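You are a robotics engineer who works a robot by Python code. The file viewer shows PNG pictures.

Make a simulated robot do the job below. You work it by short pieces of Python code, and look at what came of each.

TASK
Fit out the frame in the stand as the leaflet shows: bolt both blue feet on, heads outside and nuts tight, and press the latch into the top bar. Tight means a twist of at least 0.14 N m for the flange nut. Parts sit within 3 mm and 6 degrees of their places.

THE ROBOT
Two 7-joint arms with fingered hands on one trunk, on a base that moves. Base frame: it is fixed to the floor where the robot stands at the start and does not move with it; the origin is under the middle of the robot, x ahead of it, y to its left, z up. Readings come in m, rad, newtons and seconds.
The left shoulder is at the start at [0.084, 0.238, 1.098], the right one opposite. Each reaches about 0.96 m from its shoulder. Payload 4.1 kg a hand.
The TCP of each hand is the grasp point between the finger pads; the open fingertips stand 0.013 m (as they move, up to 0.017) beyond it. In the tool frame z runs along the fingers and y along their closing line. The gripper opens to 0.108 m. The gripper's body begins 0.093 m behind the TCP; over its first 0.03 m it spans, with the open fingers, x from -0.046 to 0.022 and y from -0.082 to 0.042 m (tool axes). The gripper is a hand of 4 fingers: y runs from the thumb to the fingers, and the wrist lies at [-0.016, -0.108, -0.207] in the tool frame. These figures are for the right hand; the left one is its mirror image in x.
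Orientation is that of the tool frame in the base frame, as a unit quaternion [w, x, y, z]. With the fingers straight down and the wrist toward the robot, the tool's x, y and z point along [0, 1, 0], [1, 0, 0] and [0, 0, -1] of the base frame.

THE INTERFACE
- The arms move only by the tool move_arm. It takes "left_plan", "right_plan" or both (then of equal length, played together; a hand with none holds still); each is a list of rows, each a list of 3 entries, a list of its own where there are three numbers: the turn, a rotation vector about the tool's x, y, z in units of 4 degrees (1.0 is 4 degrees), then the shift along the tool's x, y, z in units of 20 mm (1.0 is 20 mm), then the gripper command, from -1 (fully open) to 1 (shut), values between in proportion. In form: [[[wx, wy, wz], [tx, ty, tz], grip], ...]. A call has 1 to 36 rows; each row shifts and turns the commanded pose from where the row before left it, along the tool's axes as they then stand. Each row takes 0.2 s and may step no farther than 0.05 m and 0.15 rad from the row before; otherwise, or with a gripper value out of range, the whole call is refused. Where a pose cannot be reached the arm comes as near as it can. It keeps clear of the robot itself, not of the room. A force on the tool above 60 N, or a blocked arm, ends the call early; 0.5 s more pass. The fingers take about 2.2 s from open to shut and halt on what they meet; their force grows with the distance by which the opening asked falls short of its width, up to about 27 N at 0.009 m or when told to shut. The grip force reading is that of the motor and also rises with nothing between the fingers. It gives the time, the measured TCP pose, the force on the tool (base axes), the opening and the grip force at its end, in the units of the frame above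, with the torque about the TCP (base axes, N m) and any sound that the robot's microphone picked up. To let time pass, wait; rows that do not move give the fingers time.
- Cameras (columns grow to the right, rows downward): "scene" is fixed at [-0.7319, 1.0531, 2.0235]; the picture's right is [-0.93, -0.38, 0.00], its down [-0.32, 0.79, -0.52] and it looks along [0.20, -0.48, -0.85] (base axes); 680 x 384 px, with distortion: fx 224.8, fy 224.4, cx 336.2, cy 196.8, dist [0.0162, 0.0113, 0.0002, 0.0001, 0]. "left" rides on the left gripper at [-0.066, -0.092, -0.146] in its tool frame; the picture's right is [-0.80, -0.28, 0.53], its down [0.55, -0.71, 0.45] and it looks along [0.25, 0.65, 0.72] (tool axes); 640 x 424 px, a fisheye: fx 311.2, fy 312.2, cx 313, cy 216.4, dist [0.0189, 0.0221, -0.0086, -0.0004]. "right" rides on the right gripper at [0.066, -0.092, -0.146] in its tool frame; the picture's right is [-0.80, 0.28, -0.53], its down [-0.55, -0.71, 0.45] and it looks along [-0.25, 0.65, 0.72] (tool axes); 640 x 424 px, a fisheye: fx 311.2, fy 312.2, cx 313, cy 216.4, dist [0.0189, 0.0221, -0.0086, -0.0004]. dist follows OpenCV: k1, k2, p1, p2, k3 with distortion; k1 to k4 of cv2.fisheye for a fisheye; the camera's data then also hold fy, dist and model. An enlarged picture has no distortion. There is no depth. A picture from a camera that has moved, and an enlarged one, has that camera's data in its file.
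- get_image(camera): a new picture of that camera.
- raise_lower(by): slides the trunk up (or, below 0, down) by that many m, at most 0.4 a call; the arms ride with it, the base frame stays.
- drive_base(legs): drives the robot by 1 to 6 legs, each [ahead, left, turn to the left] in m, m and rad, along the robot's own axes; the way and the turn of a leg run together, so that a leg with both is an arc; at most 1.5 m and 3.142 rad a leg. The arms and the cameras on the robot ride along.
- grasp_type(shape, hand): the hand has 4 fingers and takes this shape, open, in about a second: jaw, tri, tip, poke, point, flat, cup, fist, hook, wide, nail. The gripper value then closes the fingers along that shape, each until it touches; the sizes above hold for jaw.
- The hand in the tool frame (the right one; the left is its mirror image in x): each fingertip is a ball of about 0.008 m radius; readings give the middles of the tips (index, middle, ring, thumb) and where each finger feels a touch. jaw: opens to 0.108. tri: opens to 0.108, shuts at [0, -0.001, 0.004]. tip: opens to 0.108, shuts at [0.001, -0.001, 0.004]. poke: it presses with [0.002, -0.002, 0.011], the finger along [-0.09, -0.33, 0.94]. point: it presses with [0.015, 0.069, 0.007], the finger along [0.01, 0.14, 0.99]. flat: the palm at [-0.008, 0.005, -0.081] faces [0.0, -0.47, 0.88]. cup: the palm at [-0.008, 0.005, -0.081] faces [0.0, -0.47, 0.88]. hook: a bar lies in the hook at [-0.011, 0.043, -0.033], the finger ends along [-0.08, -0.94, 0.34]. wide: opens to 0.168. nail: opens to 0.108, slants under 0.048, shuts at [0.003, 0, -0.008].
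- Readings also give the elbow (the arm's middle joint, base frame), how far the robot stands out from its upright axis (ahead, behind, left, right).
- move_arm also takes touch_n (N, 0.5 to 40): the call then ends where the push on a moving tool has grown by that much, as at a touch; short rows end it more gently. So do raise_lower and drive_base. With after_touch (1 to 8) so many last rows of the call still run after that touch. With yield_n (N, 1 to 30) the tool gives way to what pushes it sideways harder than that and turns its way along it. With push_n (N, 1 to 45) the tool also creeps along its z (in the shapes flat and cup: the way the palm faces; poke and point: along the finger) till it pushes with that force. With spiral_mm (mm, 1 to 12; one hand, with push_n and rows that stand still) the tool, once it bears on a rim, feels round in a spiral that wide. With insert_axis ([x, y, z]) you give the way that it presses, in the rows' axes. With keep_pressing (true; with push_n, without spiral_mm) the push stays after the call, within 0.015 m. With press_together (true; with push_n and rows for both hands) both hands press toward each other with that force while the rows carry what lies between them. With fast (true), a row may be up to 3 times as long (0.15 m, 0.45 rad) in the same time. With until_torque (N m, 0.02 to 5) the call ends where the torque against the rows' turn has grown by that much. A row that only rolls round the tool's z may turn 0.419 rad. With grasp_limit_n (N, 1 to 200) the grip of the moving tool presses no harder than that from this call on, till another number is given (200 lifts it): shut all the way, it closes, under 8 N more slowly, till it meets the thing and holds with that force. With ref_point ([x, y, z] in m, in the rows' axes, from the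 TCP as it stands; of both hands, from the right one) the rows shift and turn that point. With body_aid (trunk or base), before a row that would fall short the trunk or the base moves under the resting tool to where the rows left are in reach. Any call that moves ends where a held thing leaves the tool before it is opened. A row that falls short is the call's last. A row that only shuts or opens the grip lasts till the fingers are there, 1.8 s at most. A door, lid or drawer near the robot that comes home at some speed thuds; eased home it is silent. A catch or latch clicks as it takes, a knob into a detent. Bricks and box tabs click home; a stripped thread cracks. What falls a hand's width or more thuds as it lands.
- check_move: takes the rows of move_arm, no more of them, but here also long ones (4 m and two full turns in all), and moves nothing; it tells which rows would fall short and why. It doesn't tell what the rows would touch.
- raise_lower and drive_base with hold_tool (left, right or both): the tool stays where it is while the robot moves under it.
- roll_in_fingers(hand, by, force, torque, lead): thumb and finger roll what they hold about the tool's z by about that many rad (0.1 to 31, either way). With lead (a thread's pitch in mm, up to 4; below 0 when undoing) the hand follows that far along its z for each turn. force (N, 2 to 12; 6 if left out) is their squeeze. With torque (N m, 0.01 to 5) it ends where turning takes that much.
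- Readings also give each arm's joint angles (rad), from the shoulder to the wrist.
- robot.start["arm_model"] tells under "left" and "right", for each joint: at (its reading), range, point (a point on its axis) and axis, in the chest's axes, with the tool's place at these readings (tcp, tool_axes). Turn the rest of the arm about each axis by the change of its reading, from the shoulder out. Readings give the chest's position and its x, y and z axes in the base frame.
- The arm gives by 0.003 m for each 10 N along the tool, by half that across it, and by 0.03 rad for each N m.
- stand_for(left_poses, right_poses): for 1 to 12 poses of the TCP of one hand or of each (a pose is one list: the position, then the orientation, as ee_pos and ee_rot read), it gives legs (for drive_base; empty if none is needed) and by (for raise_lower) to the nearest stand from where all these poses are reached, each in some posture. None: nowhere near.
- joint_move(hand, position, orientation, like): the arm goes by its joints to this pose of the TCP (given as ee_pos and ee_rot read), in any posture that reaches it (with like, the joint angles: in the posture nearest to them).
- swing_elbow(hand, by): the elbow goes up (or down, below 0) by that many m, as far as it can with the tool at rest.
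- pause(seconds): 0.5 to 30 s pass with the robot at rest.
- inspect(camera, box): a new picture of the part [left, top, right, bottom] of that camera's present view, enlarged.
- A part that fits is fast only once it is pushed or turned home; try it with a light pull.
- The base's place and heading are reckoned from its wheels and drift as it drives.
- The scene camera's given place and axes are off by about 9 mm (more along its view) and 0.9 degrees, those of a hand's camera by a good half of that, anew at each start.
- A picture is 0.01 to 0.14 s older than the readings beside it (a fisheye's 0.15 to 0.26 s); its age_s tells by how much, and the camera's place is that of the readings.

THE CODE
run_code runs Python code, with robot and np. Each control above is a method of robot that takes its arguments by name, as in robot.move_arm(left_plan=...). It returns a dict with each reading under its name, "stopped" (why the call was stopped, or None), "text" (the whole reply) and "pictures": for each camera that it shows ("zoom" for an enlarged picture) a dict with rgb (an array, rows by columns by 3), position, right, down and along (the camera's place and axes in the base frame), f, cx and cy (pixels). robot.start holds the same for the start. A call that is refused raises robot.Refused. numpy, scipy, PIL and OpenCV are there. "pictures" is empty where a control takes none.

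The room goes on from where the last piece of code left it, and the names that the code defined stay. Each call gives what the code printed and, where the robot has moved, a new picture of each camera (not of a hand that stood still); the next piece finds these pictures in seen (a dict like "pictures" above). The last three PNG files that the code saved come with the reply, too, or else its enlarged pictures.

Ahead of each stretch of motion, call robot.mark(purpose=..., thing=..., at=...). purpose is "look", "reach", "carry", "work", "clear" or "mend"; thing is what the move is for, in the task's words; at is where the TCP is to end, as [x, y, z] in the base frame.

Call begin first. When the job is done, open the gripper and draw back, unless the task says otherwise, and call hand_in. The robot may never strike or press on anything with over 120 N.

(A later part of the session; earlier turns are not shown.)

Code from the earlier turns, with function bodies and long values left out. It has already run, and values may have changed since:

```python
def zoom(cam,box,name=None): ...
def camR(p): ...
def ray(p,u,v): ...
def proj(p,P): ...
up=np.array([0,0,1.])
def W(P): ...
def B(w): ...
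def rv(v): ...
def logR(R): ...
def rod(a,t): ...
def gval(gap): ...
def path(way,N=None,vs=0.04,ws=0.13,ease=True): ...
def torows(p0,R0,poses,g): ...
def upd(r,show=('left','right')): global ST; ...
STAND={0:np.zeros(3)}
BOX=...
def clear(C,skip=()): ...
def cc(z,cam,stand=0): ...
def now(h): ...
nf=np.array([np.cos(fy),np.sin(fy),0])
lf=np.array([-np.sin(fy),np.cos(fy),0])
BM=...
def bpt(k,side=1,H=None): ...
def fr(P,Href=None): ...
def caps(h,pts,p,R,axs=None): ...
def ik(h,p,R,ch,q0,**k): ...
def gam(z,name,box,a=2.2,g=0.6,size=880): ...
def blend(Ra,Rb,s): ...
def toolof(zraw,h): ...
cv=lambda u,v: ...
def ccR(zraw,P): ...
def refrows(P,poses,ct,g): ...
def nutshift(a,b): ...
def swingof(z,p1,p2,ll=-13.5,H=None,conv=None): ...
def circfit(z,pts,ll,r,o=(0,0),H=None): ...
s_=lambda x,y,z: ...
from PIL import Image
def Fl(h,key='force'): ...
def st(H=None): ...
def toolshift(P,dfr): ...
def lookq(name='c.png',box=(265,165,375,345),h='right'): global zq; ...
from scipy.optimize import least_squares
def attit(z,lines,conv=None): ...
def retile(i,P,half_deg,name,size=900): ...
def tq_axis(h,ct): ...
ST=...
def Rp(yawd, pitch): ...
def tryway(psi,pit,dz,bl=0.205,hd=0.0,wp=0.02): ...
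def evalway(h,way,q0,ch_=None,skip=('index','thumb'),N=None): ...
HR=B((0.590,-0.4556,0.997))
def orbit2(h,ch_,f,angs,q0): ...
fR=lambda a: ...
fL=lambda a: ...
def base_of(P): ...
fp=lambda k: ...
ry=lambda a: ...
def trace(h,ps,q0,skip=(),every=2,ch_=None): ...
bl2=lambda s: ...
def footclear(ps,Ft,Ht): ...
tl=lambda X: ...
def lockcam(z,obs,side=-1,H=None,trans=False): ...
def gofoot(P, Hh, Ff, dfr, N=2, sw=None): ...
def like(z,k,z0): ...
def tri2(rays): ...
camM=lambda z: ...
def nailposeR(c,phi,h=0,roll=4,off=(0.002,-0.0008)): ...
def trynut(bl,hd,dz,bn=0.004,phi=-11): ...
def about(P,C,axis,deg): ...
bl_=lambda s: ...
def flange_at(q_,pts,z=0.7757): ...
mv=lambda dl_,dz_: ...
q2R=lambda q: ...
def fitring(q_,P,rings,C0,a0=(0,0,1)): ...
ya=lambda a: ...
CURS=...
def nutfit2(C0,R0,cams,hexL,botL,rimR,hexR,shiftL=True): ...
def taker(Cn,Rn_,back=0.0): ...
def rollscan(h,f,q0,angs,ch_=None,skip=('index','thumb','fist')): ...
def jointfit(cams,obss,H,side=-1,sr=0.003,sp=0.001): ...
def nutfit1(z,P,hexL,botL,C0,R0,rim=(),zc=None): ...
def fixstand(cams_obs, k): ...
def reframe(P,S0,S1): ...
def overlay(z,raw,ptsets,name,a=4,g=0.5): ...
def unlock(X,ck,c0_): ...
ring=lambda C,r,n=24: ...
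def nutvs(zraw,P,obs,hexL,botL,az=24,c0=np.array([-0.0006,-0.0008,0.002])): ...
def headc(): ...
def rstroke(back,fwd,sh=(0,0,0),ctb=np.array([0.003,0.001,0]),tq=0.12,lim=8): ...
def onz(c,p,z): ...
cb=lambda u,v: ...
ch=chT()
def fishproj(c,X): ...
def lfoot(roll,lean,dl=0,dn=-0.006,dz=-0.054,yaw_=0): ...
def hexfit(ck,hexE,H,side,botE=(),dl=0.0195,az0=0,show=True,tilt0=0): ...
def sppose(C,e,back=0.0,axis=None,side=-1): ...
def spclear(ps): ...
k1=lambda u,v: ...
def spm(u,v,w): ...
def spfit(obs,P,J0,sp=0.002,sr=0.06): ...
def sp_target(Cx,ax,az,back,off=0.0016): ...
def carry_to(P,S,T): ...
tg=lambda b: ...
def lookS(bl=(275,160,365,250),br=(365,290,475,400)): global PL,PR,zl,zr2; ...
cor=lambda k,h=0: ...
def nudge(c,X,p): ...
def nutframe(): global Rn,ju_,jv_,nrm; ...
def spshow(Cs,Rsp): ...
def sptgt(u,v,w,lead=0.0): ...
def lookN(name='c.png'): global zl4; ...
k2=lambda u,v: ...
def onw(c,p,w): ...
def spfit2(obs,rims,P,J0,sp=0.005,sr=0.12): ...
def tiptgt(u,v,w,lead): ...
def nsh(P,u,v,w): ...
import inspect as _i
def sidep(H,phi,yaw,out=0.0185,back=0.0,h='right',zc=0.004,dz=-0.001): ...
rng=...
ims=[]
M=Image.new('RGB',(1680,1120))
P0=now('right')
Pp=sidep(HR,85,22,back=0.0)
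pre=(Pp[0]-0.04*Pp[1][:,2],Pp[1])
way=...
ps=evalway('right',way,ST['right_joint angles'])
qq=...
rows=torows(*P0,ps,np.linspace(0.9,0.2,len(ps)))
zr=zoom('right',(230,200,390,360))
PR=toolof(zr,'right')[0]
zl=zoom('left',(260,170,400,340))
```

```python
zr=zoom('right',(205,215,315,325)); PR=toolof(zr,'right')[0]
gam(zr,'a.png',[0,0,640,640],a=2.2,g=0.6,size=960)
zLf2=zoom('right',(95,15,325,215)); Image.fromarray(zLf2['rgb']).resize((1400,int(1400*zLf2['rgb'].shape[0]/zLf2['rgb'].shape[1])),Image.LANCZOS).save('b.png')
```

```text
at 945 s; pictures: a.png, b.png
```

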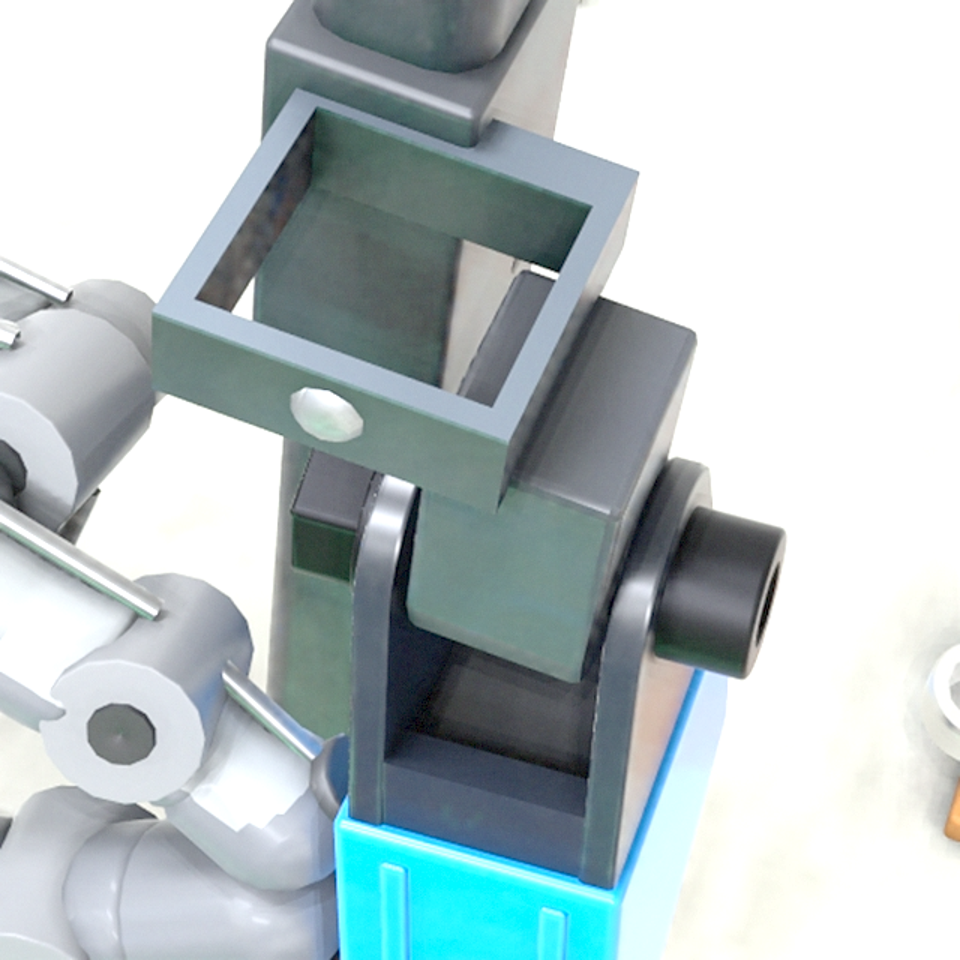

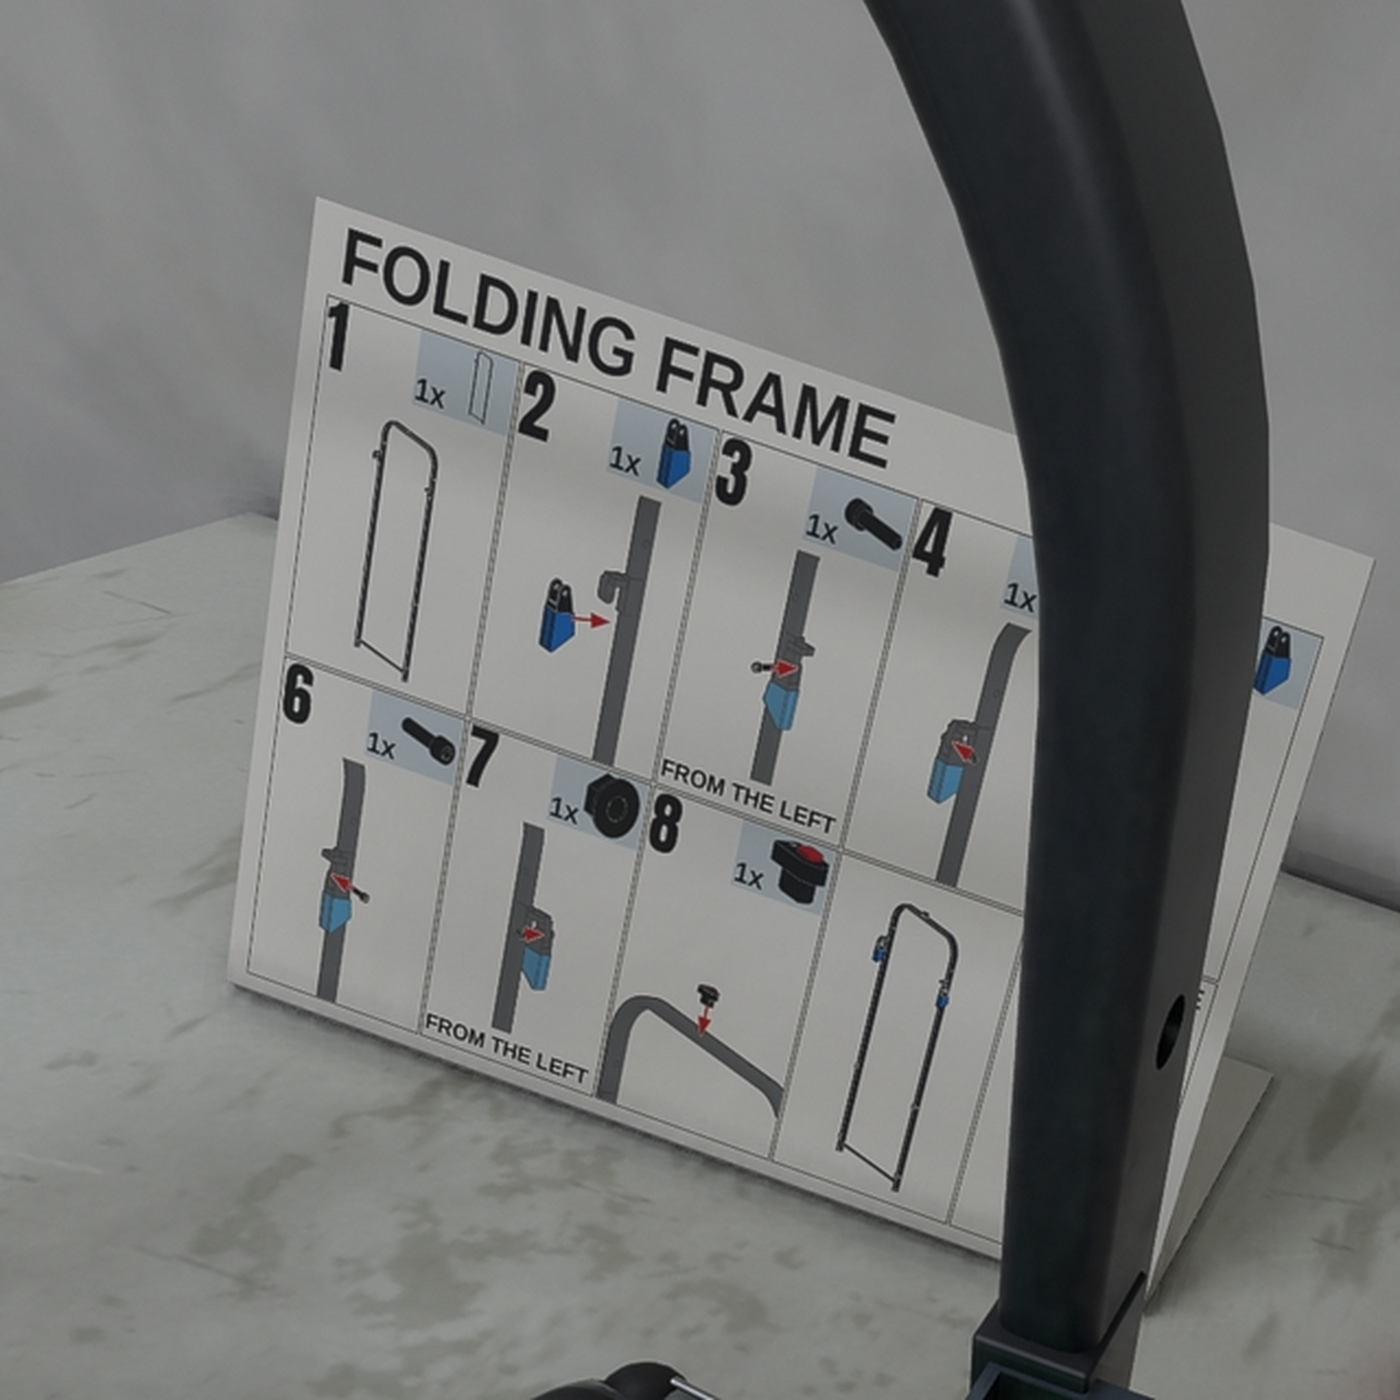

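```python
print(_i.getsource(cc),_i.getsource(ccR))
c0=ccR(zr,PR)
obs={'a':(508,443),'c':(638,172),'b':(154,311),'ab':(498,508),'bb':(153,388),'kb':(694,333),'kf':(614,515),'stfi':(268,42),'stfo':(472,116)}
print({k:((proj(c0,bpt(k,-1,HR))[0]+0.5)*1.5-0.5).round(0).tolist() for k in obs})
c1=lockcam(zr if False else c0,obs,-1,HR)
Hc=HR-0.0012*up
overlay(c1,zr,[(ring(Hc-0.0200*lf,0.0065),(255,0,0)),(ring(Hc-0.012*lf,0.0065),(0,255,0)),(ring(Hc-0.012*lf,0.0105),(255,255,0)),(ring(Hc+0.0196*lf,0.0075),(255,0,255))],'a.png',a=2.2,g=0.6)
print(ST['right_fingertips'] if 'right_fingertips' in ST else [k for k in ST if 'right' in k])
```

```text
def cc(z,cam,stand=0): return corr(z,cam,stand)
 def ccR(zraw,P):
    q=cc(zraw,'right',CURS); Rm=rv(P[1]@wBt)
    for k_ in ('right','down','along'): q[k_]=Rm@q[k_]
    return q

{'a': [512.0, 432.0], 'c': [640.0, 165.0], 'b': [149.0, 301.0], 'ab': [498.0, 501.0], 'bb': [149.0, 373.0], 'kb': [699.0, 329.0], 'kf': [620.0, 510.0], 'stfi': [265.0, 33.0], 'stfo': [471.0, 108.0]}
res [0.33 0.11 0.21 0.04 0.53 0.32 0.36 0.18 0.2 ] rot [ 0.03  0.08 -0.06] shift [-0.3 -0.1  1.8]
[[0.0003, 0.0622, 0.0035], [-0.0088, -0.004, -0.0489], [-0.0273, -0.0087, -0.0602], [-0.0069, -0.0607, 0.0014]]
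at 945 s; pictures: a.png
```

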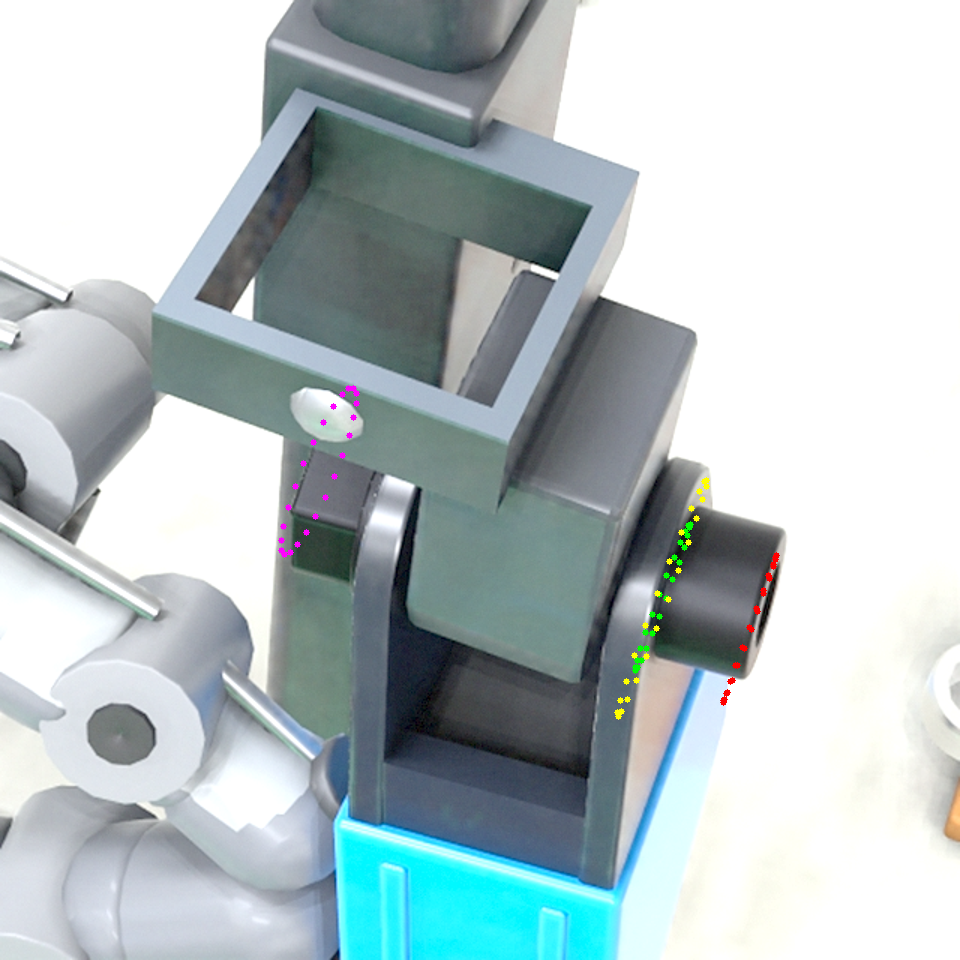

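```python
PLn=now('left'); print(fr(PLn[0],HR),W(PLn[1][:,1]),W(PLn[1][:,2]),ST['left_fingertips'])
for dn,roll in ((0,0),(0.0065,0),(0.0065,-12)):
    R=PLn[1]@rv(np.array([0,0,np.radians(roll)])); p=PLn[0]+dn*nf
    q,e,pts=ik('left',p,R,ch,np.array(ST['left_joint angles']),it=20,wpost=0.02); C=caps('left',pts,p,R)
    print(dn,roll,W(R[:,1]).round(2),e,[ (k,[ (round(float(clear({k:C[k]})[0]),3)),clear({k:C[k]})[2]]) for k in ('index','thumb','fist','palm','cam')])
    B_=BOX; 
    for k in ('index','fist'):
        a,b,r=C[k]; Pq=np.array([W(a+(b-a)*t) for t in np.linspace(0,1,12)]); lo,hi=BOX['legR']; print('   leg',k,(np.linalg.norm(np.maximum(0,np.maximum(np.array(lo)-Pq,Pq-np.array(hi))),axis=1).min()-r).round(4))
```

```text
[ -5.6  19.5 -53.5] [0.3413 0.0871 0.9359] [-0.0014 -0.9956  0.0932] [[-0.0014, 0.0056, 0.0031], [0.0089, -0.0036, -0.0515], [0.0267, -0.0073, -0.0607], [-0.0008, -0.01, 0.0036]]
0 0 [0.34 0.09 0.94] 4.954202235137486e-06 [('index', [0.006, 'legR']), ('thumb', [0.015, 'footR']), ('fist', [0.017, 'legR']), ('palm', [0.034, 'legR']), ('cam', [0.154, 'legR'])]
   leg index 0.0059
   leg fist 0.0167
0.0065 0 [0.34 0.09 0.94] 5.0094727552050815e-06 [('index', [0.001, 'legR']), ('thumb', [0.009, 'legR']), ('fist', [0.017, 'legR']), ('palm', [0.034, 'legR']), ('cam', [0.15, 'legR'])]
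   leg index 0.0007
   leg fist 0.0167
0.0065 -12 [0.53 0.08 0.84] 4.915531441366722e-06 [('index', [-0.002, 'legR']), ('thumb', [0.013, 'legR']), ('fist', [0.016, 'legR']), ('palm', [0.034, 'legR']), ('cam', [0.155, 'footR'])]
   leg index -0.0016
   leg fist 0.0162
at 948 s; pictures: none, as the robot has not moved
```

```python
ps=[about(PLn,HR,-lf,a) for a in (1.2,3.5,5.8,7.0)]
print(fr(ps[-1][0],HR))
robot.mark(purpose='work',thing='right blue foot',at=base_of(ps[-1][0]))
gl=gval(0.004)
upd(robot.move_arm(left_plan=torows(*PLn,ps,gl)+[[[0,0,0],[0,0,0],gl]]*2,push_n=14,keep_pressing=True),('left',))
zr=zoom('right',(205,240,335,370)); PR=toolof(zr,'right')[0]
gam(zr,'a.png',[0,0,640,640],a=2.2,g=0.6,size=960)
zl=zoom('left',(260,170,420,340)); PL=toolof(zl,'left')[0]; gam(zl,'b.png',[0,0,640,640],a=2.2,g=0.6,size=960)
st(HR)
```

```text
[  0.9  19.5 -53.8]
t 949.7 stopped: None
left W [ 0.5778 -0.4124  0.9436] F(W) [-1.56   14.1229  1.6   ] T(W) [ 0.0266 -0.0171 -0.09  ] gap 0.0058 gf 2.3 elbowW [0.3712 0.0447 0.9274] q [0.93, 0.592, -1.419, 1.607, 0.915, 1.044, 0.468]
  > left_touch: [[-0.0048, 0.0048, 0.0097], -, -, [-0.0052, -0.0092, 0.0101]]
  > left joints allow a turn about the tool's z of: [4.014, -4.363]
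left [ -1.9  20.1 -53.4] gap 0.0058 gf 2.3 F [-1.25 14.15  1.6 ] T [ 0.03 -0.02 -0.09] touch [[-0.0048, 0.0048, 0.0097], None, None, [-0.0052, -0.0092, 0.0101]]
right [ -1.5 -33.9  37.2] gap 0.1053 gf 0.1 F [-0.25 -0.14  0.4 ] T [-0.01 -0.02  0.01] touch None
at 951 s; pictures: scene, left, a.png, b.png
```

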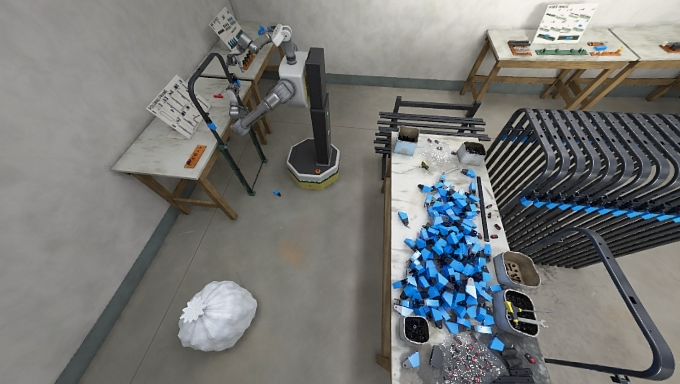

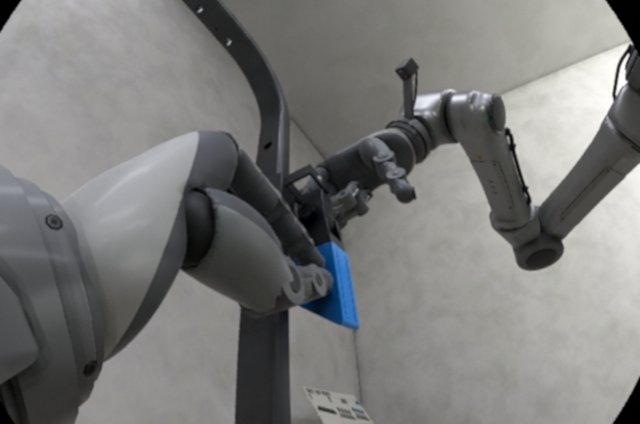

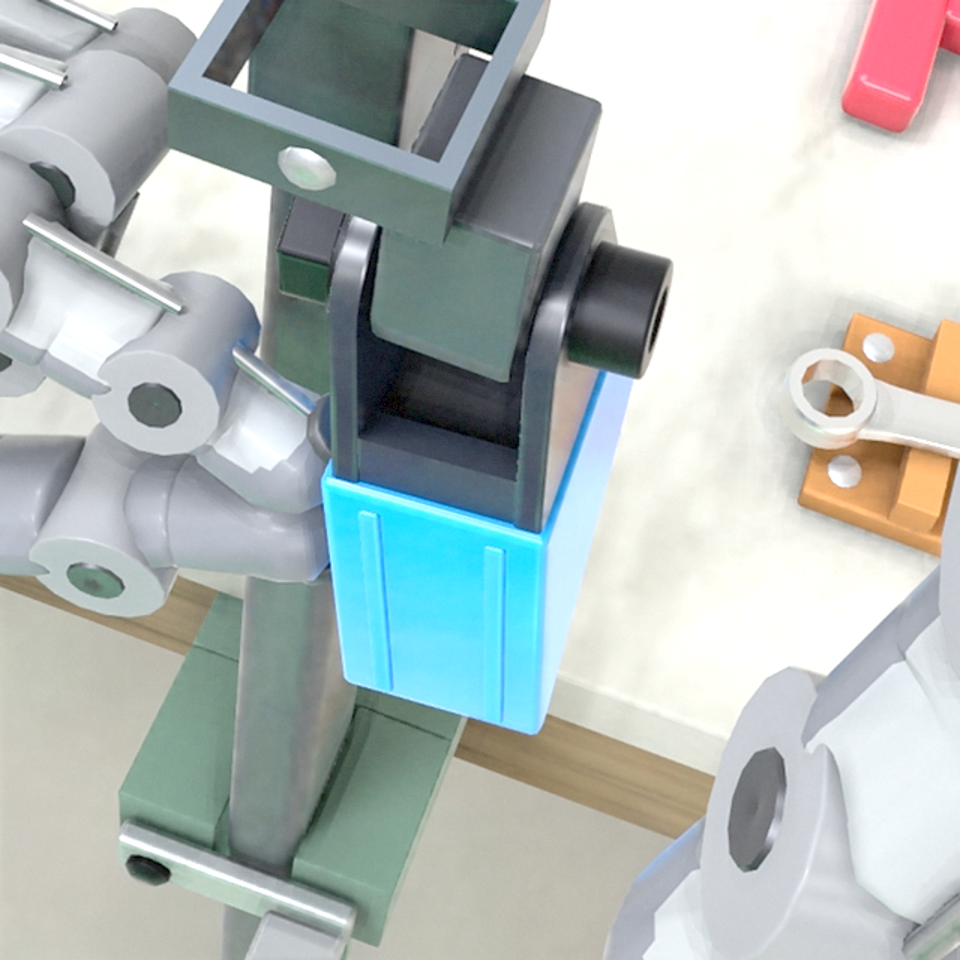

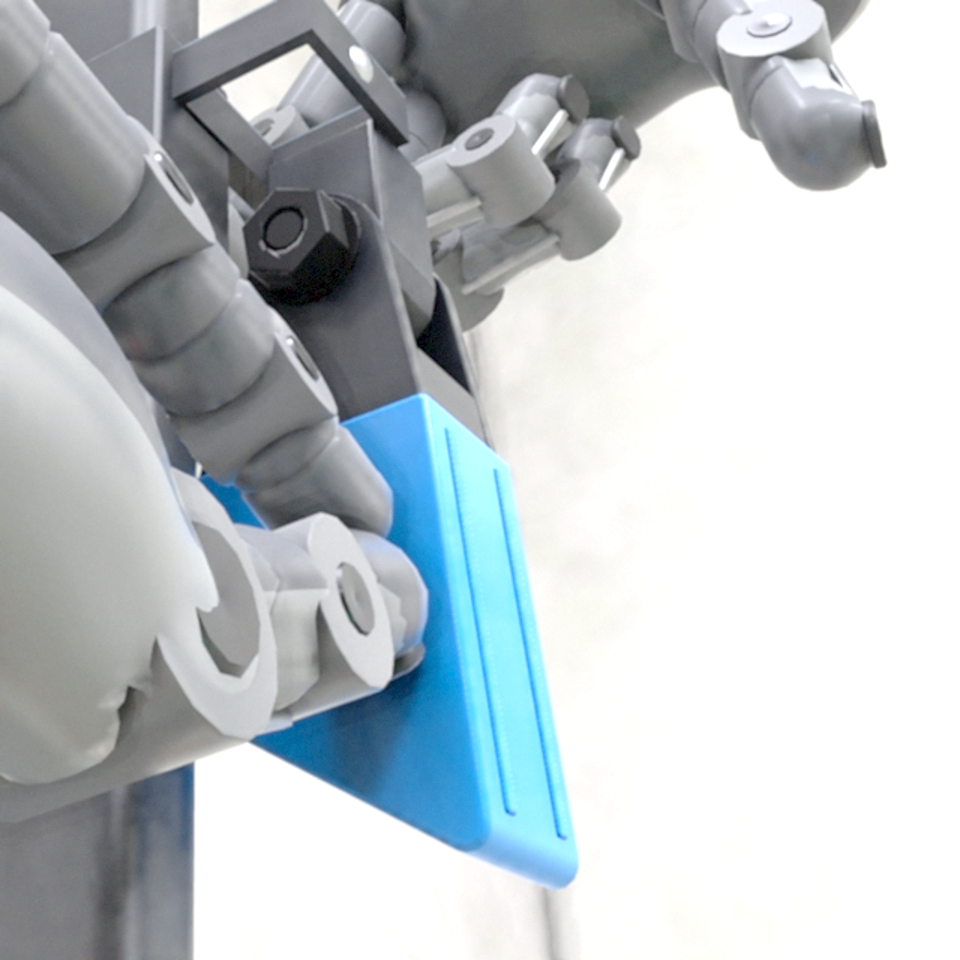

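```python
c1=lockcam(ccR(zr,PR),{'a':(452,190),'b':(170,86),'ab':(443,245),'bb':(170,148),'kb':(600,103),'kf':(534,250)},-1,HR)
cl0=cc(zl,'left',8)
print({k:((proj(cl0,bpt(k,-1,HR))[0]+0.5)*1.5-0.5).round(0).tolist() for k in BM})
```

```text
res [0.09 0.26 0.1  0.48 0.43 0.42] rot [ 0.09  0.08 -0.11] shift [-0.9 -0.1  2.7]
{'hole': [399.0, 300.0], 'a': [418.0, 86.0], 'c': [269.0, 155.0], 'b': [323.0, -32.0], 'ab': [424.0, 128.0], 'bb': [326.0, 12.0], 'db': [185.0, 83.0], 'kb': [339.0, 206.0], 'kf': [437.0, 163.0], 'sh': [132.0, 332.0], 'lh': [124.0, 504.0], 'stb': [118.0, 140.0], 'stfi': [175.0, 12.0], 'stfo': [241.0, 80.0], 'sbfi': [171.0, 267.0], 'holei': [343.0, 242.0], 'kfi': [387.0, 104.0]}
at 951 s; pictures: none, as the robot has not moved
```

```python
cl1=lockcam(cl0,{'ab':(408,143),'bb':(312,27),'db':(175,97),'kf':(420,177),'kfi':(371,120),'stfi':(164,27)},-1,HR)
FM={'ti':(-13.8,-13,-27),'to':(-13.8,13,-27),'bi':(-13.8,-13,-83),'bo':(-13.8,13,-83),'he':(0,20,0),'ne':(0,-19.6,0)}
def footfit(obs,side=-1,H=None):
    H=HR if H is None else H
    def pt(x,k): a,b,c=FM[k]; return H+x[:3]+rv(x[3:])@(1e-3*(a*nf+side*b*lf+c*up))
    def f(x):
        r=[]
        for z,k,p,w in obs:
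            o,d=ray(z,*cv(*p)); X=pt(x,k)-o; r+=list((X-d*(X@d))/(0.0004*w))
        return np.r_[r,x[:3]/0.0015,x[3:]/0.3]
    s=least_squares(f,np.zeros(6),x_scale=1e-3,loss='soft_l1'); x=s.x; w=np.degrees(W(x[3:]))
    print('res',np.round(np.linalg.norm(s.fun[:-6].reshape(-1,3),axis=1)*0.4,1),'shift',(W(x[:3])*1000).round(1),'tilt(+ to leg) %.1f swing %.1f yaw %.1f'%(-w[1],w[0],w[2]),'head end',fr(pt(x,'he'),H))
    return pt(x,'he'),rv(x[3:])@(side*lf)
He,Ax=footfit([(c1,'ti',(327,477),1),(c1,'to',(544,535),1),(c1,'bi',(345,680),3),(c1,'bo',(540,733),3),(c1,'he',(657,319),0.5),(cl1,'ti',(422,394),1),(cl1,'to',(507,462),1),(cl1,'bi',(488,848),3),(cl1,'bo',(578,884),3),(cl1,'ne',(284,229),0.7)])
print(W(Ax))
Dc=c1['position']-ccR(zr,PR)['position']; print(W(Dc)*1000, fr(PR[0],HR), fr(now('right')[0],HR))
```

```text
res [0.14 0.19 0.39 0.28 0.21 0.13] rot [-0.15 -0.08 -0.36] shift [-2.7  2.1 -1.2]
res [0.3 0.3 0.2 0.3 0.4 0.6 0.5 0.7 0.6 1.4] shift [ 0.8 -0.7 -1.4] tilt(+ to leg) 0.0 swing -6.4 yaw 2.1 head end [  1.5 -20.5   0.9]
[ 0.0297 -0.9934  0.1109]
[-0.9153 -0.065   2.7252] [ -4.  -36.   36.7] [ -3.3 -35.4  36.8]
at 954 s; pictures: none, as the robot has not moved
```

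```python
upd(robot.move_arm(left_plan=[[[0,0,0],[0,0,0],gl]]*3,push_n=9,keep_pressing=True),('left',))
def sidec(C,phi,yaw,h='right',ct=np.array([0,-0.0005,0.004])):
    p,R=sidep(C,phi,yaw,h=h); return C-R@ct,R
Cg=HR+1e-3*(1.2*nf-19.0*lf+0.3*up)
Pn=now('right'); Pn=(PR[0]+0.8*Dc,PR[1])
T=sidec(Cg,80,17)
qq=np.array(ST['right_joint angles'])
for phi in (80,95,110):
    p,R=sidec(Cg,phi,17); qq,e,pts=ik('right',p,R,ch,qq,it=60,wpost=0.02); qq,e,pts=ik('right',p,R,ch,qq,it=10)
    print(phi,round(e,4),qq.round(2),clear(caps('right',pts,p,R),('index','thumb')))
ps=path([Pn,(T[0]-0.012*T[1][:,2],T[1]),T],N=9)
robot.mark(purpose='reach',thing='right bolt head',at=base_of(T[0]))
upd(robot.move_arm(right_plan=torows(*Pn,ps,np.linspace(-0.75,gval(0.023),9))+[[[0,0,0],[0,0,0],gval(0.023)]],touch_n=4))
zr=zoom('right',(255,205,365,315)); PR=toolof(zr,'right')[0]
gam(zr,'a.png',[0,0,640,640],a=2.2,g=0.6,size=960)
zl=zoom('left',(280,160,380,260)); PL=toolof(zl,'left')[0]; gam(zl,'b.png',[0,0,640,640],a=2.2,g=0.6,size=960)
st(HR); print(ST['right_fingertips'])
```

```text
t 958.4 stopped: None
left W [ 0.578  -0.4119  0.9433] F(W) [-0.0019 10.1139 -0.8   ] T(W) [-0.0559 -0.0167 -0.04  ] gap 0.0045 gf 0.6 elbowW [0.3704 0.0462 0.9266] q [0.929, 0.595, -1.417, 1.609, 0.913, 1.044, 0.468]
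  > left_touch: [[-0.0052, 0.0058, 0.012], -, -, [-0.0043, -0.0091, 0.01]]
  > left joints allow a turn about the tool's z of: [4.014, -4.363]
80 0.0 [ 1.1   1.11 -0.94  2.43  0.76 -1.39  1.64] (np.float64(0.032), 'fist', 'headR')
95 0.0 [ 1.2   1.1  -0.9   2.3   1.14 -1.42  1.56] (np.float64(0.031), 'fist', 'headR')
110 0.0 [ 1.28  1.06 -0.9   2.11  1.46 -1.48  1.47] (np.float64(0.028), 'cam', 'legR')
t 961.1 stopped: None
left W [ 0.5783 -0.4121  0.9443] F(W) [-0.1995  9.3386  0.2   ] T(W) [-0.0074 -0.0291 -0.02  ] gap 0.0038 gf 0.5 elbowW [0.3715 0.0452 0.928 ] q [0.929, 0.597, -1.417, 1.613, 0.915, 1.042, 0.466]
right W [ 0.5842 -0.4525  0.9984] F(W) [-0.2907  0.0741  0.5   ] T(W) [-0.0072  0.0122  0.    ] gap 0.0246 gf 0.0 elbowW [ 0.3569 -0.8556  1.103 ] q [1.14, 1.147, -0.997, 2.442, 0.757, -1.353, 1.679]
  > left_touch: [[-0.0052, 0.0074, 0.0122], -, -, [-0.004, -0.0132, 0.0132]]
  > right joints allow a turn about the tool's z of: [1.396, -4.538]
left [ -1.4  20.4 -52.7] gap 0.0038 gf 0.5 F [0.01 9.34 0.2 ] T [-0.01 -0.03 -0.02] touch [[-0.0052, 0.0074, 0.0122], None, None, [-0.004, -0.0132, 0.0132]]
right [  3.6 -20.2   1.4] gap 0.0246 gf 0.0 F [-0.29  0.08  0.5 ] T [-0.01  0.01  0.  ] touch None
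[[0.0001, 0.0184, 0.0039], [-0.0092, -0.0042, -0.0513], [-0.0273, -0.0087, -0.0602], [-0.0015, -0.0191, 0.0028]]
at 962 s; pictures: scene, right, a.png, b.png
```

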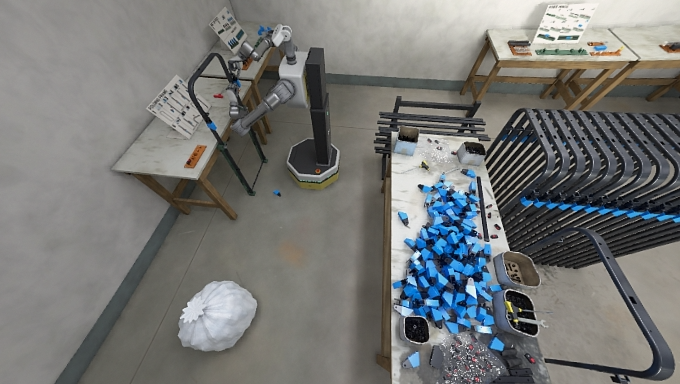

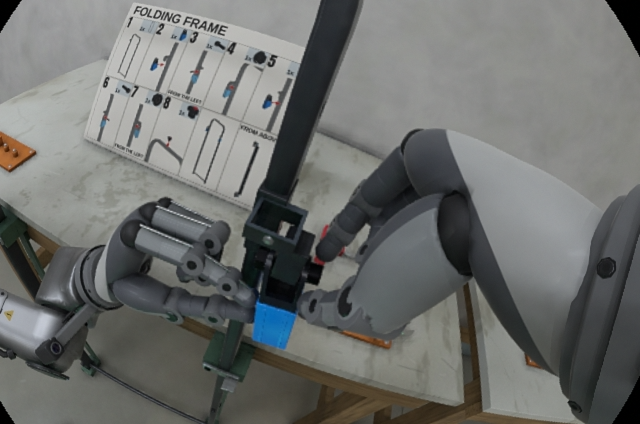

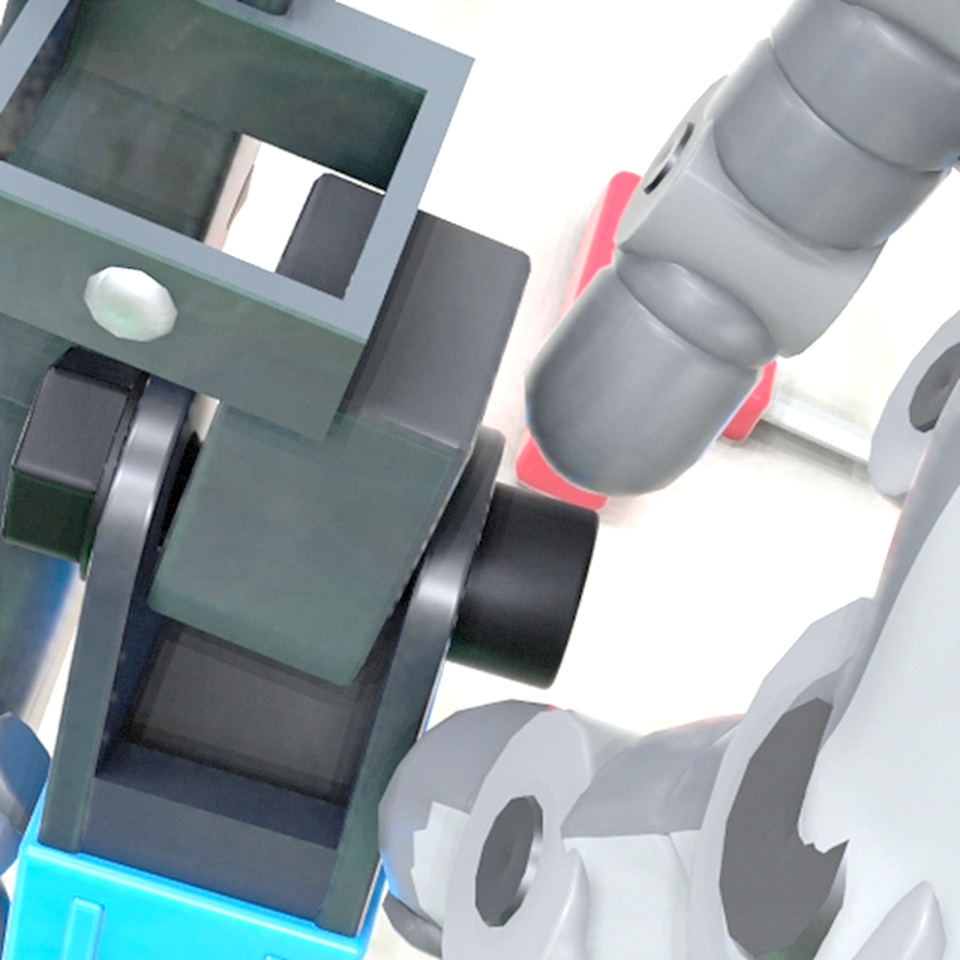

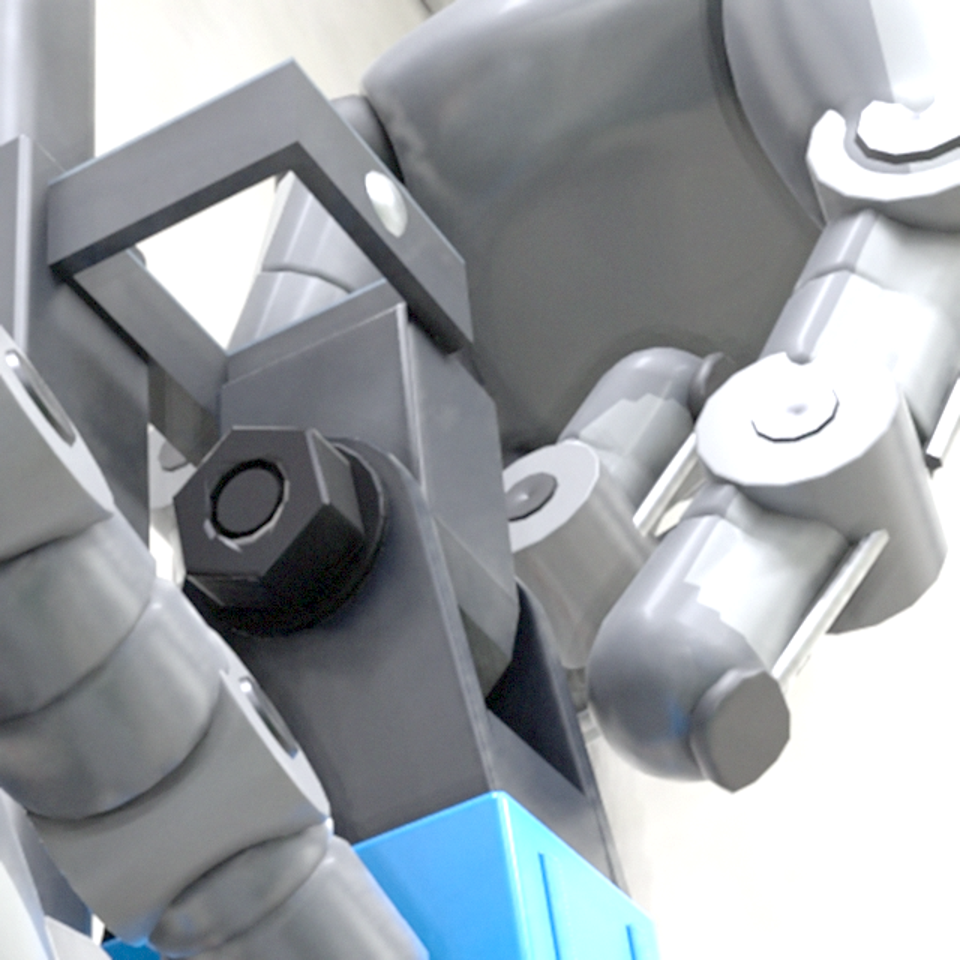

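```python
c0=ccR(zr,PR)
c1=lockcam(c0,{'a':(364,342),'c':(473,58),'ab':(322,441),'kb':(530,256),'kf':(460,450)},-1,HR)
cl1=lockcam(cc(zl,'left',8),{'ab':(472,340),'a':(464,262),'bb':(297,143),'b':(292,60),'db':(48,265),'kfi':(403,305)},-1,HR)
def tri_(obs):
    A=np.zeros((3,3)); b=np.zeros(3)
    for z,p in obs:
        o,d=ray(z,*cv(*p)); M=np.eye(3)-np.outer(d,d); A+=M; b+=M@o
    X=np.linalg.solve(A,b); return X,[round(1000*np.linalg.norm(np.cross(X-ray(z,*cv(*p))[0],ray(z,*cv(*p))[1])),1) for z,p in obs]
X,r_=tri_([(c1,(490,810)),(cl1,(678,692))]); print('thumb',fr(X,HR),r_)
def lockP(c0,c1,P):
    Rm=camR(c1)@camR(c0).T; return c1['position']+Rm@(P[0]-c0['position']),Rm@P[1]
Pk=lockP(c0,c1,PR); ft=np.array(ST['right_fingertips'])
print('tips by lock',fr(Pk[0]+Pk[1]@ft[0],HR),fr(Pk[0]+Pk[1]@ft[3],HR))
print('index px',(proj(c1,Pk[0]+Pk[1]@ft[0])+0.5)*1.5,'thumb px',(proj(c1,Pk[0]+Pk[1]@ft[3])+0.5)*1.5,(proj(cl1,Pk[0]+Pk[1]@ft[3])+0.5)*1.5)
He,Ax=footfit([(c1,'ti',(20,843),1),(c1,'to',(368,935),1),(c1,'he',(574,600),0.5),(cl1,'ti',(499,792),1),(cl1,'ne',(246,499),0.7)])
print('head end in tool',(Pk[1].T@(He-Pk[0])*1000).round(1),'axis',(Pk[1].T@Ax).round(2))
```

```text
res [0.17 0.18 0.22 0.24 0.51] rot [-0.09  0.17 -0.05] shift [-0.4 -0.8 -0.7]
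res [0.28 0.4  0.35 0.06 0.21 0.48] rot [ 0.12 -0.05 -0.03] shift [-2.9  1.8 -0.5]
thumb [-15.5 -20.2  -3.2] [np.float64(1.3), np.float64(1.3)]
tips by lock [ 21.1 -20.4   1.7] [-16.  -22.1  -4.2]
index px [[625.6371 404.5336]] thumb px [[516.174  854.9535]] [[680.9416 705.5663]]
res [0.8 0.2 0.3 0.6 0.9] shift [ 0.6 -0.4 -0.3] tilt(+ to leg) 0.7 swing -6.9 yaw 1.2 head end [  1.  -20.3   2.1]
head end in tool [ 1.3 -1.3  0.3] axis [-0.91  0.04 -0.4 ]
at 962 s; pictures: none, as the robot has not moved
```

```python
d=1e-3*(1.9*lf+2.5*up-0.4*nf); t=(Pk[1].T@d/0.02)
robot.mark(purpose='reach',thing='right bolt head',at=base_of(Pk[0]+d))
upd(robot.move_arm(right_plan=[[[0,0,0],t.tolist(),gval(0.019)],[[0,0,0],[0,0,0],1],[[0,0,0],[0,0,0],1]],grasp_limit_n=10),('right',))
def lookH(bl=(280,160,380,260),br=(255,215,365,325)):
    global zl,zr,PL,PR
    zr=zoom('right',br); PR=toolof(zr,'right')[0]; gam(zr,'a.png',[0,0,640,640],a=2.2,g=0.6,size=960)
    zl=zoom('left',bl); PL=toolof(zl,'left')[0]; gam(zl,'b.png',[0,0,640,640],a=2.2,g=0.6,size=960)
    st(HR); print(ST['right_fingertips'])
lookH()
```

```text
t 963.9 stopped: None
right W [ 0.5832 -0.4522  1.0029] F(W) [-0.7885 -2.6885  0.6   ] T(W) [-0.0146 -0.0169  0.06  ] gap 0.0123 gf 8.6 elbowW [ 0.3603 -0.8562  1.1025] q [1.147, 1.143, -0.995, 2.442, 0.766, -1.358, 1.679]
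  > left_touch: [[-0.0047, 0.0082, 0.0118], -, -, [-0.0042, -0.0129, 0.0128]]
  > right_touch: [[0.0019, 0.0045, 0.0036], -, -, [0.0056, -0.011, 0.0059]]
  > right joints allow a turn about the tool's z of: [1.396, -4.538]
left [ -1.4  20.4 -52.7] gap 0.0038 gf 0.0 F [-0.6   9.41  0.  ] T [ 0.    0.   -0.02] touch [[-0.0047, 0.0082, 0.0118], None, None, [-0.0042, -0.0129, 0.0128]]
right [  2.6 -19.8   5.9] gap 0.0123 gf 8.6 F [-0.85 -2.67  0.6 ] T [-0.01 -0.02  0.06] touch [[0.0019, 0.0045, 0.0036], None, None, [0.0056, -0.011, 0.0059]]
[[0.0015, 0.0103, 0.004], [-0.0091, -0.0039, -0.0546], [-0.0264, -0.007, -0.0634], [0.0001, -0.013, 0.0032]]
at 965 s; pictures: scene, right, a.png, b.png
```

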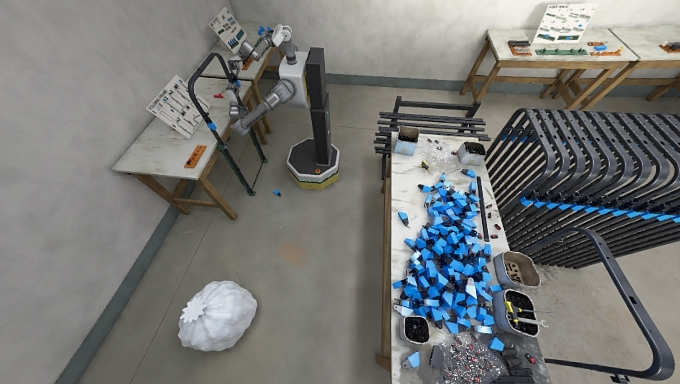

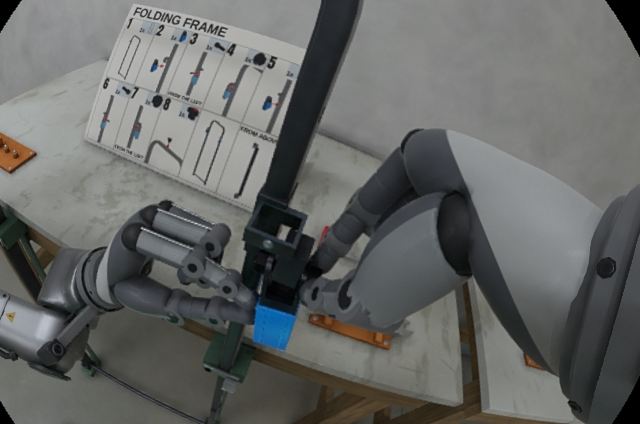

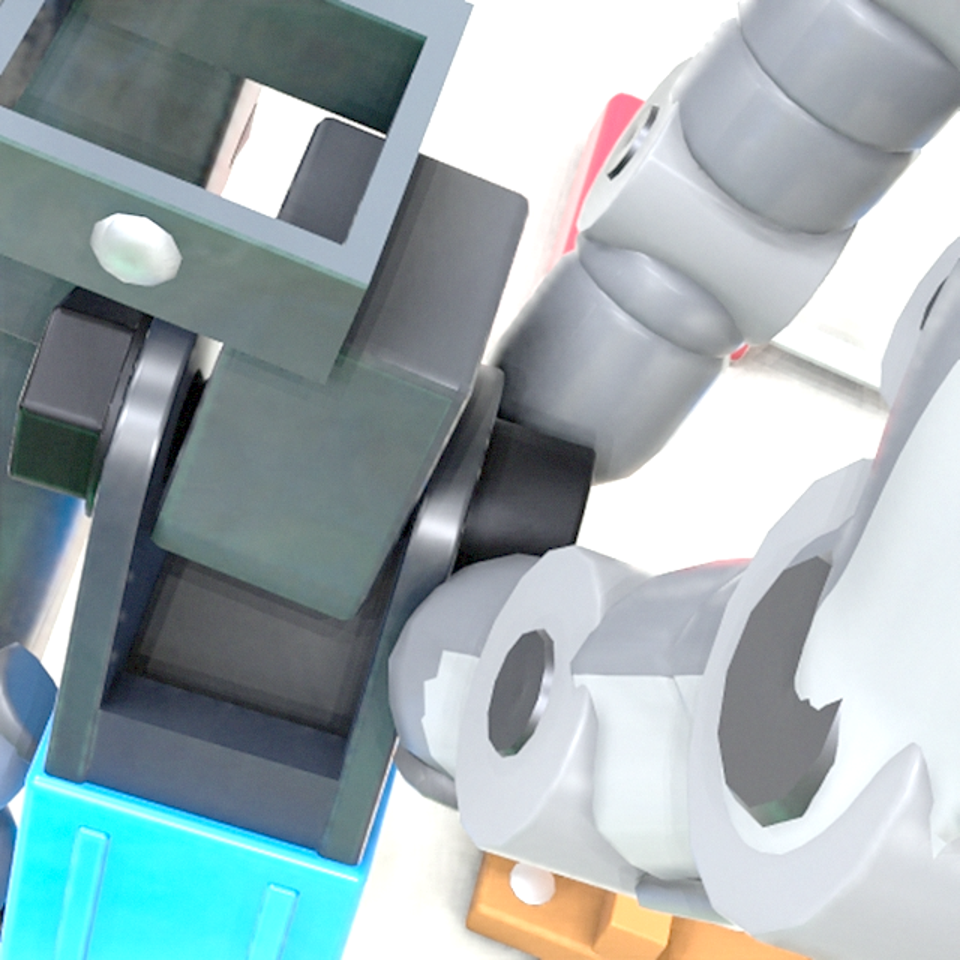

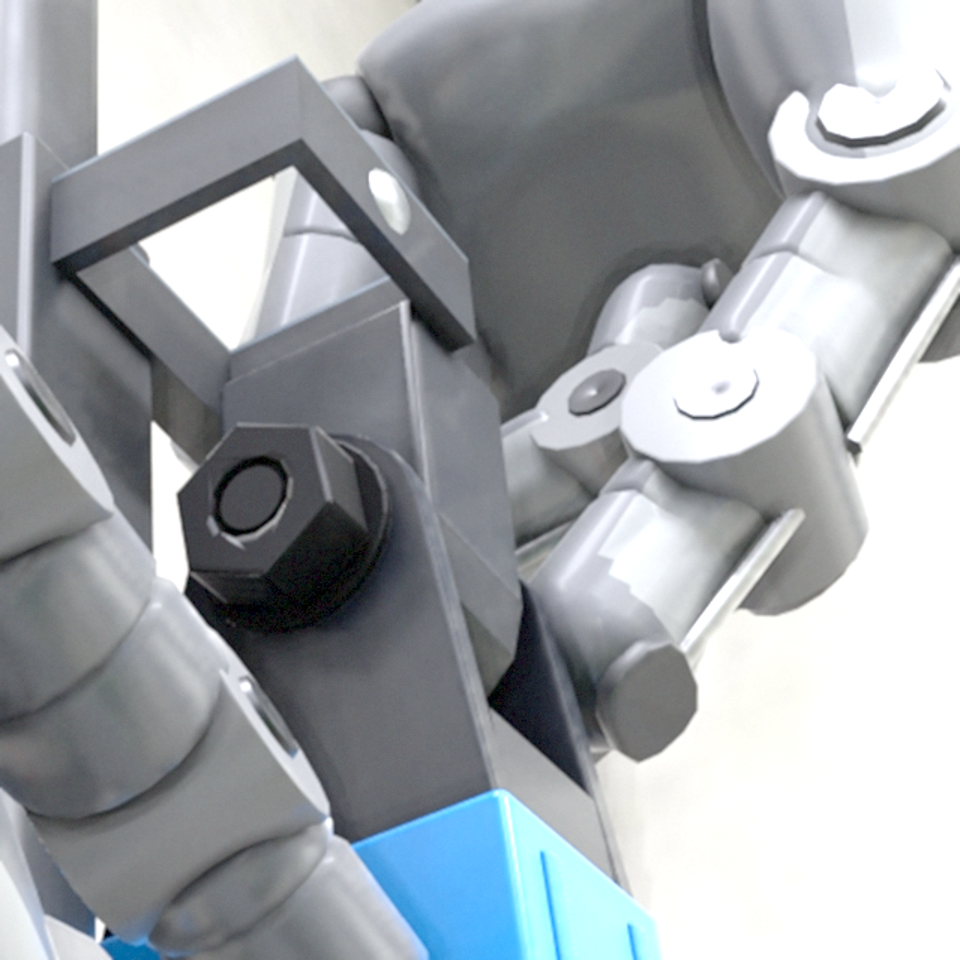

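```python
def pitch(h,axis,degs,ct,lim=None,until=None,g=1,pre=0,post=2):
    P=now(h); C=P[0]+P[1]@ct
    ps=[about(P,C,axis,a) for a in degs]
    rows=[[[0,0,0],[0,0,0],g]]*pre+refrows(P,ps,ct,g)+[[[0,0,0],[0,0,0],g]]*post
    kw={h+'_plan':rows,'ref_point':[float(v) for v in ct]}
    if lim: kw['grasp_limit_n']=lim
    if until: kw['until_torque']=until
    r=upd(robot.move_arm(**kw),(h,)); P2=now(h)
    Rz=rod(up,STAND[CURS][2]); F=Rz@np.array(ST[h+'_force']); T=Rz@np.array(ST[h+'_torque'])
    print('turned %.1f'%np.degrees(logR(P2[1]@P[1].T)@axis),'torque about the bolt %.3f'%((T-np.cross(P2[1]@ct,F))@axis))
    return r
axR=-Ax; ct=np.array([0.0008,-0.0013,0.0036])
robot.mark(purpose='work',thing='right bolt head',at=base_of(now('right')[0]))
r=pitch('right',axR,[2,5,8,11,13.5,15],ct,lim=200,until=0.3,pre=3)
lookH()
```

```text
t 971.1 stopped: None
right W [ 0.5844 -0.4525  1.009 ] F(W) [ 1.1666 -4.7349 12.1   ] T(W) [-0.0002 -0.0412  0.03  ] gap 0.006 gf 27.1 elbowW [ 0.3776 -0.84    1.128 ] q [1.258, 1.121, -0.955, 2.307, 1.148, -1.407, 1.616]
  > left_touch: [[-0.0051, 0.0077, 0.0113], -, -, [-0.0037, -0.0137, 0.0128]]
  > right_touch: [[-0.0017, 0.0034, 0.0085], -, -, [-0.0011, -0.0069, 0.0065]]
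  > right joints allow a turn about the tool's z of: [1.571, -4.189]
turned 14.5 torque about the bolt -0.058
left [ -2.5  21.4 -52.5] gap 0.0038 gf 0.1 F [-1.37  8.89 -0.4 ] T [ 0.    0.01 -0.04] touch [[-0.0051, 0.0077, 0.0113], None, None, [-0.0037, -0.0137, 0.0128]]
right [  3.8 -20.1  12. ] gap 0.006 gf 27.1 F [ 1.06 -4.76 12.1 ] T [-0.   -0.04  0.03] touch [[-0.0017, 0.0034, 0.0085], None, None, [-0.0011, -0.0069, 0.0065]]
[[0.0026, 0.0026, 0.0015], [-0.0087, -0.0031, -0.0644], [-0.027, -0.0055, -0.0707], [0.0024, -0.0063, -0.0004]]
at 972 s; pictures: scene, right, a.png, b.png
```

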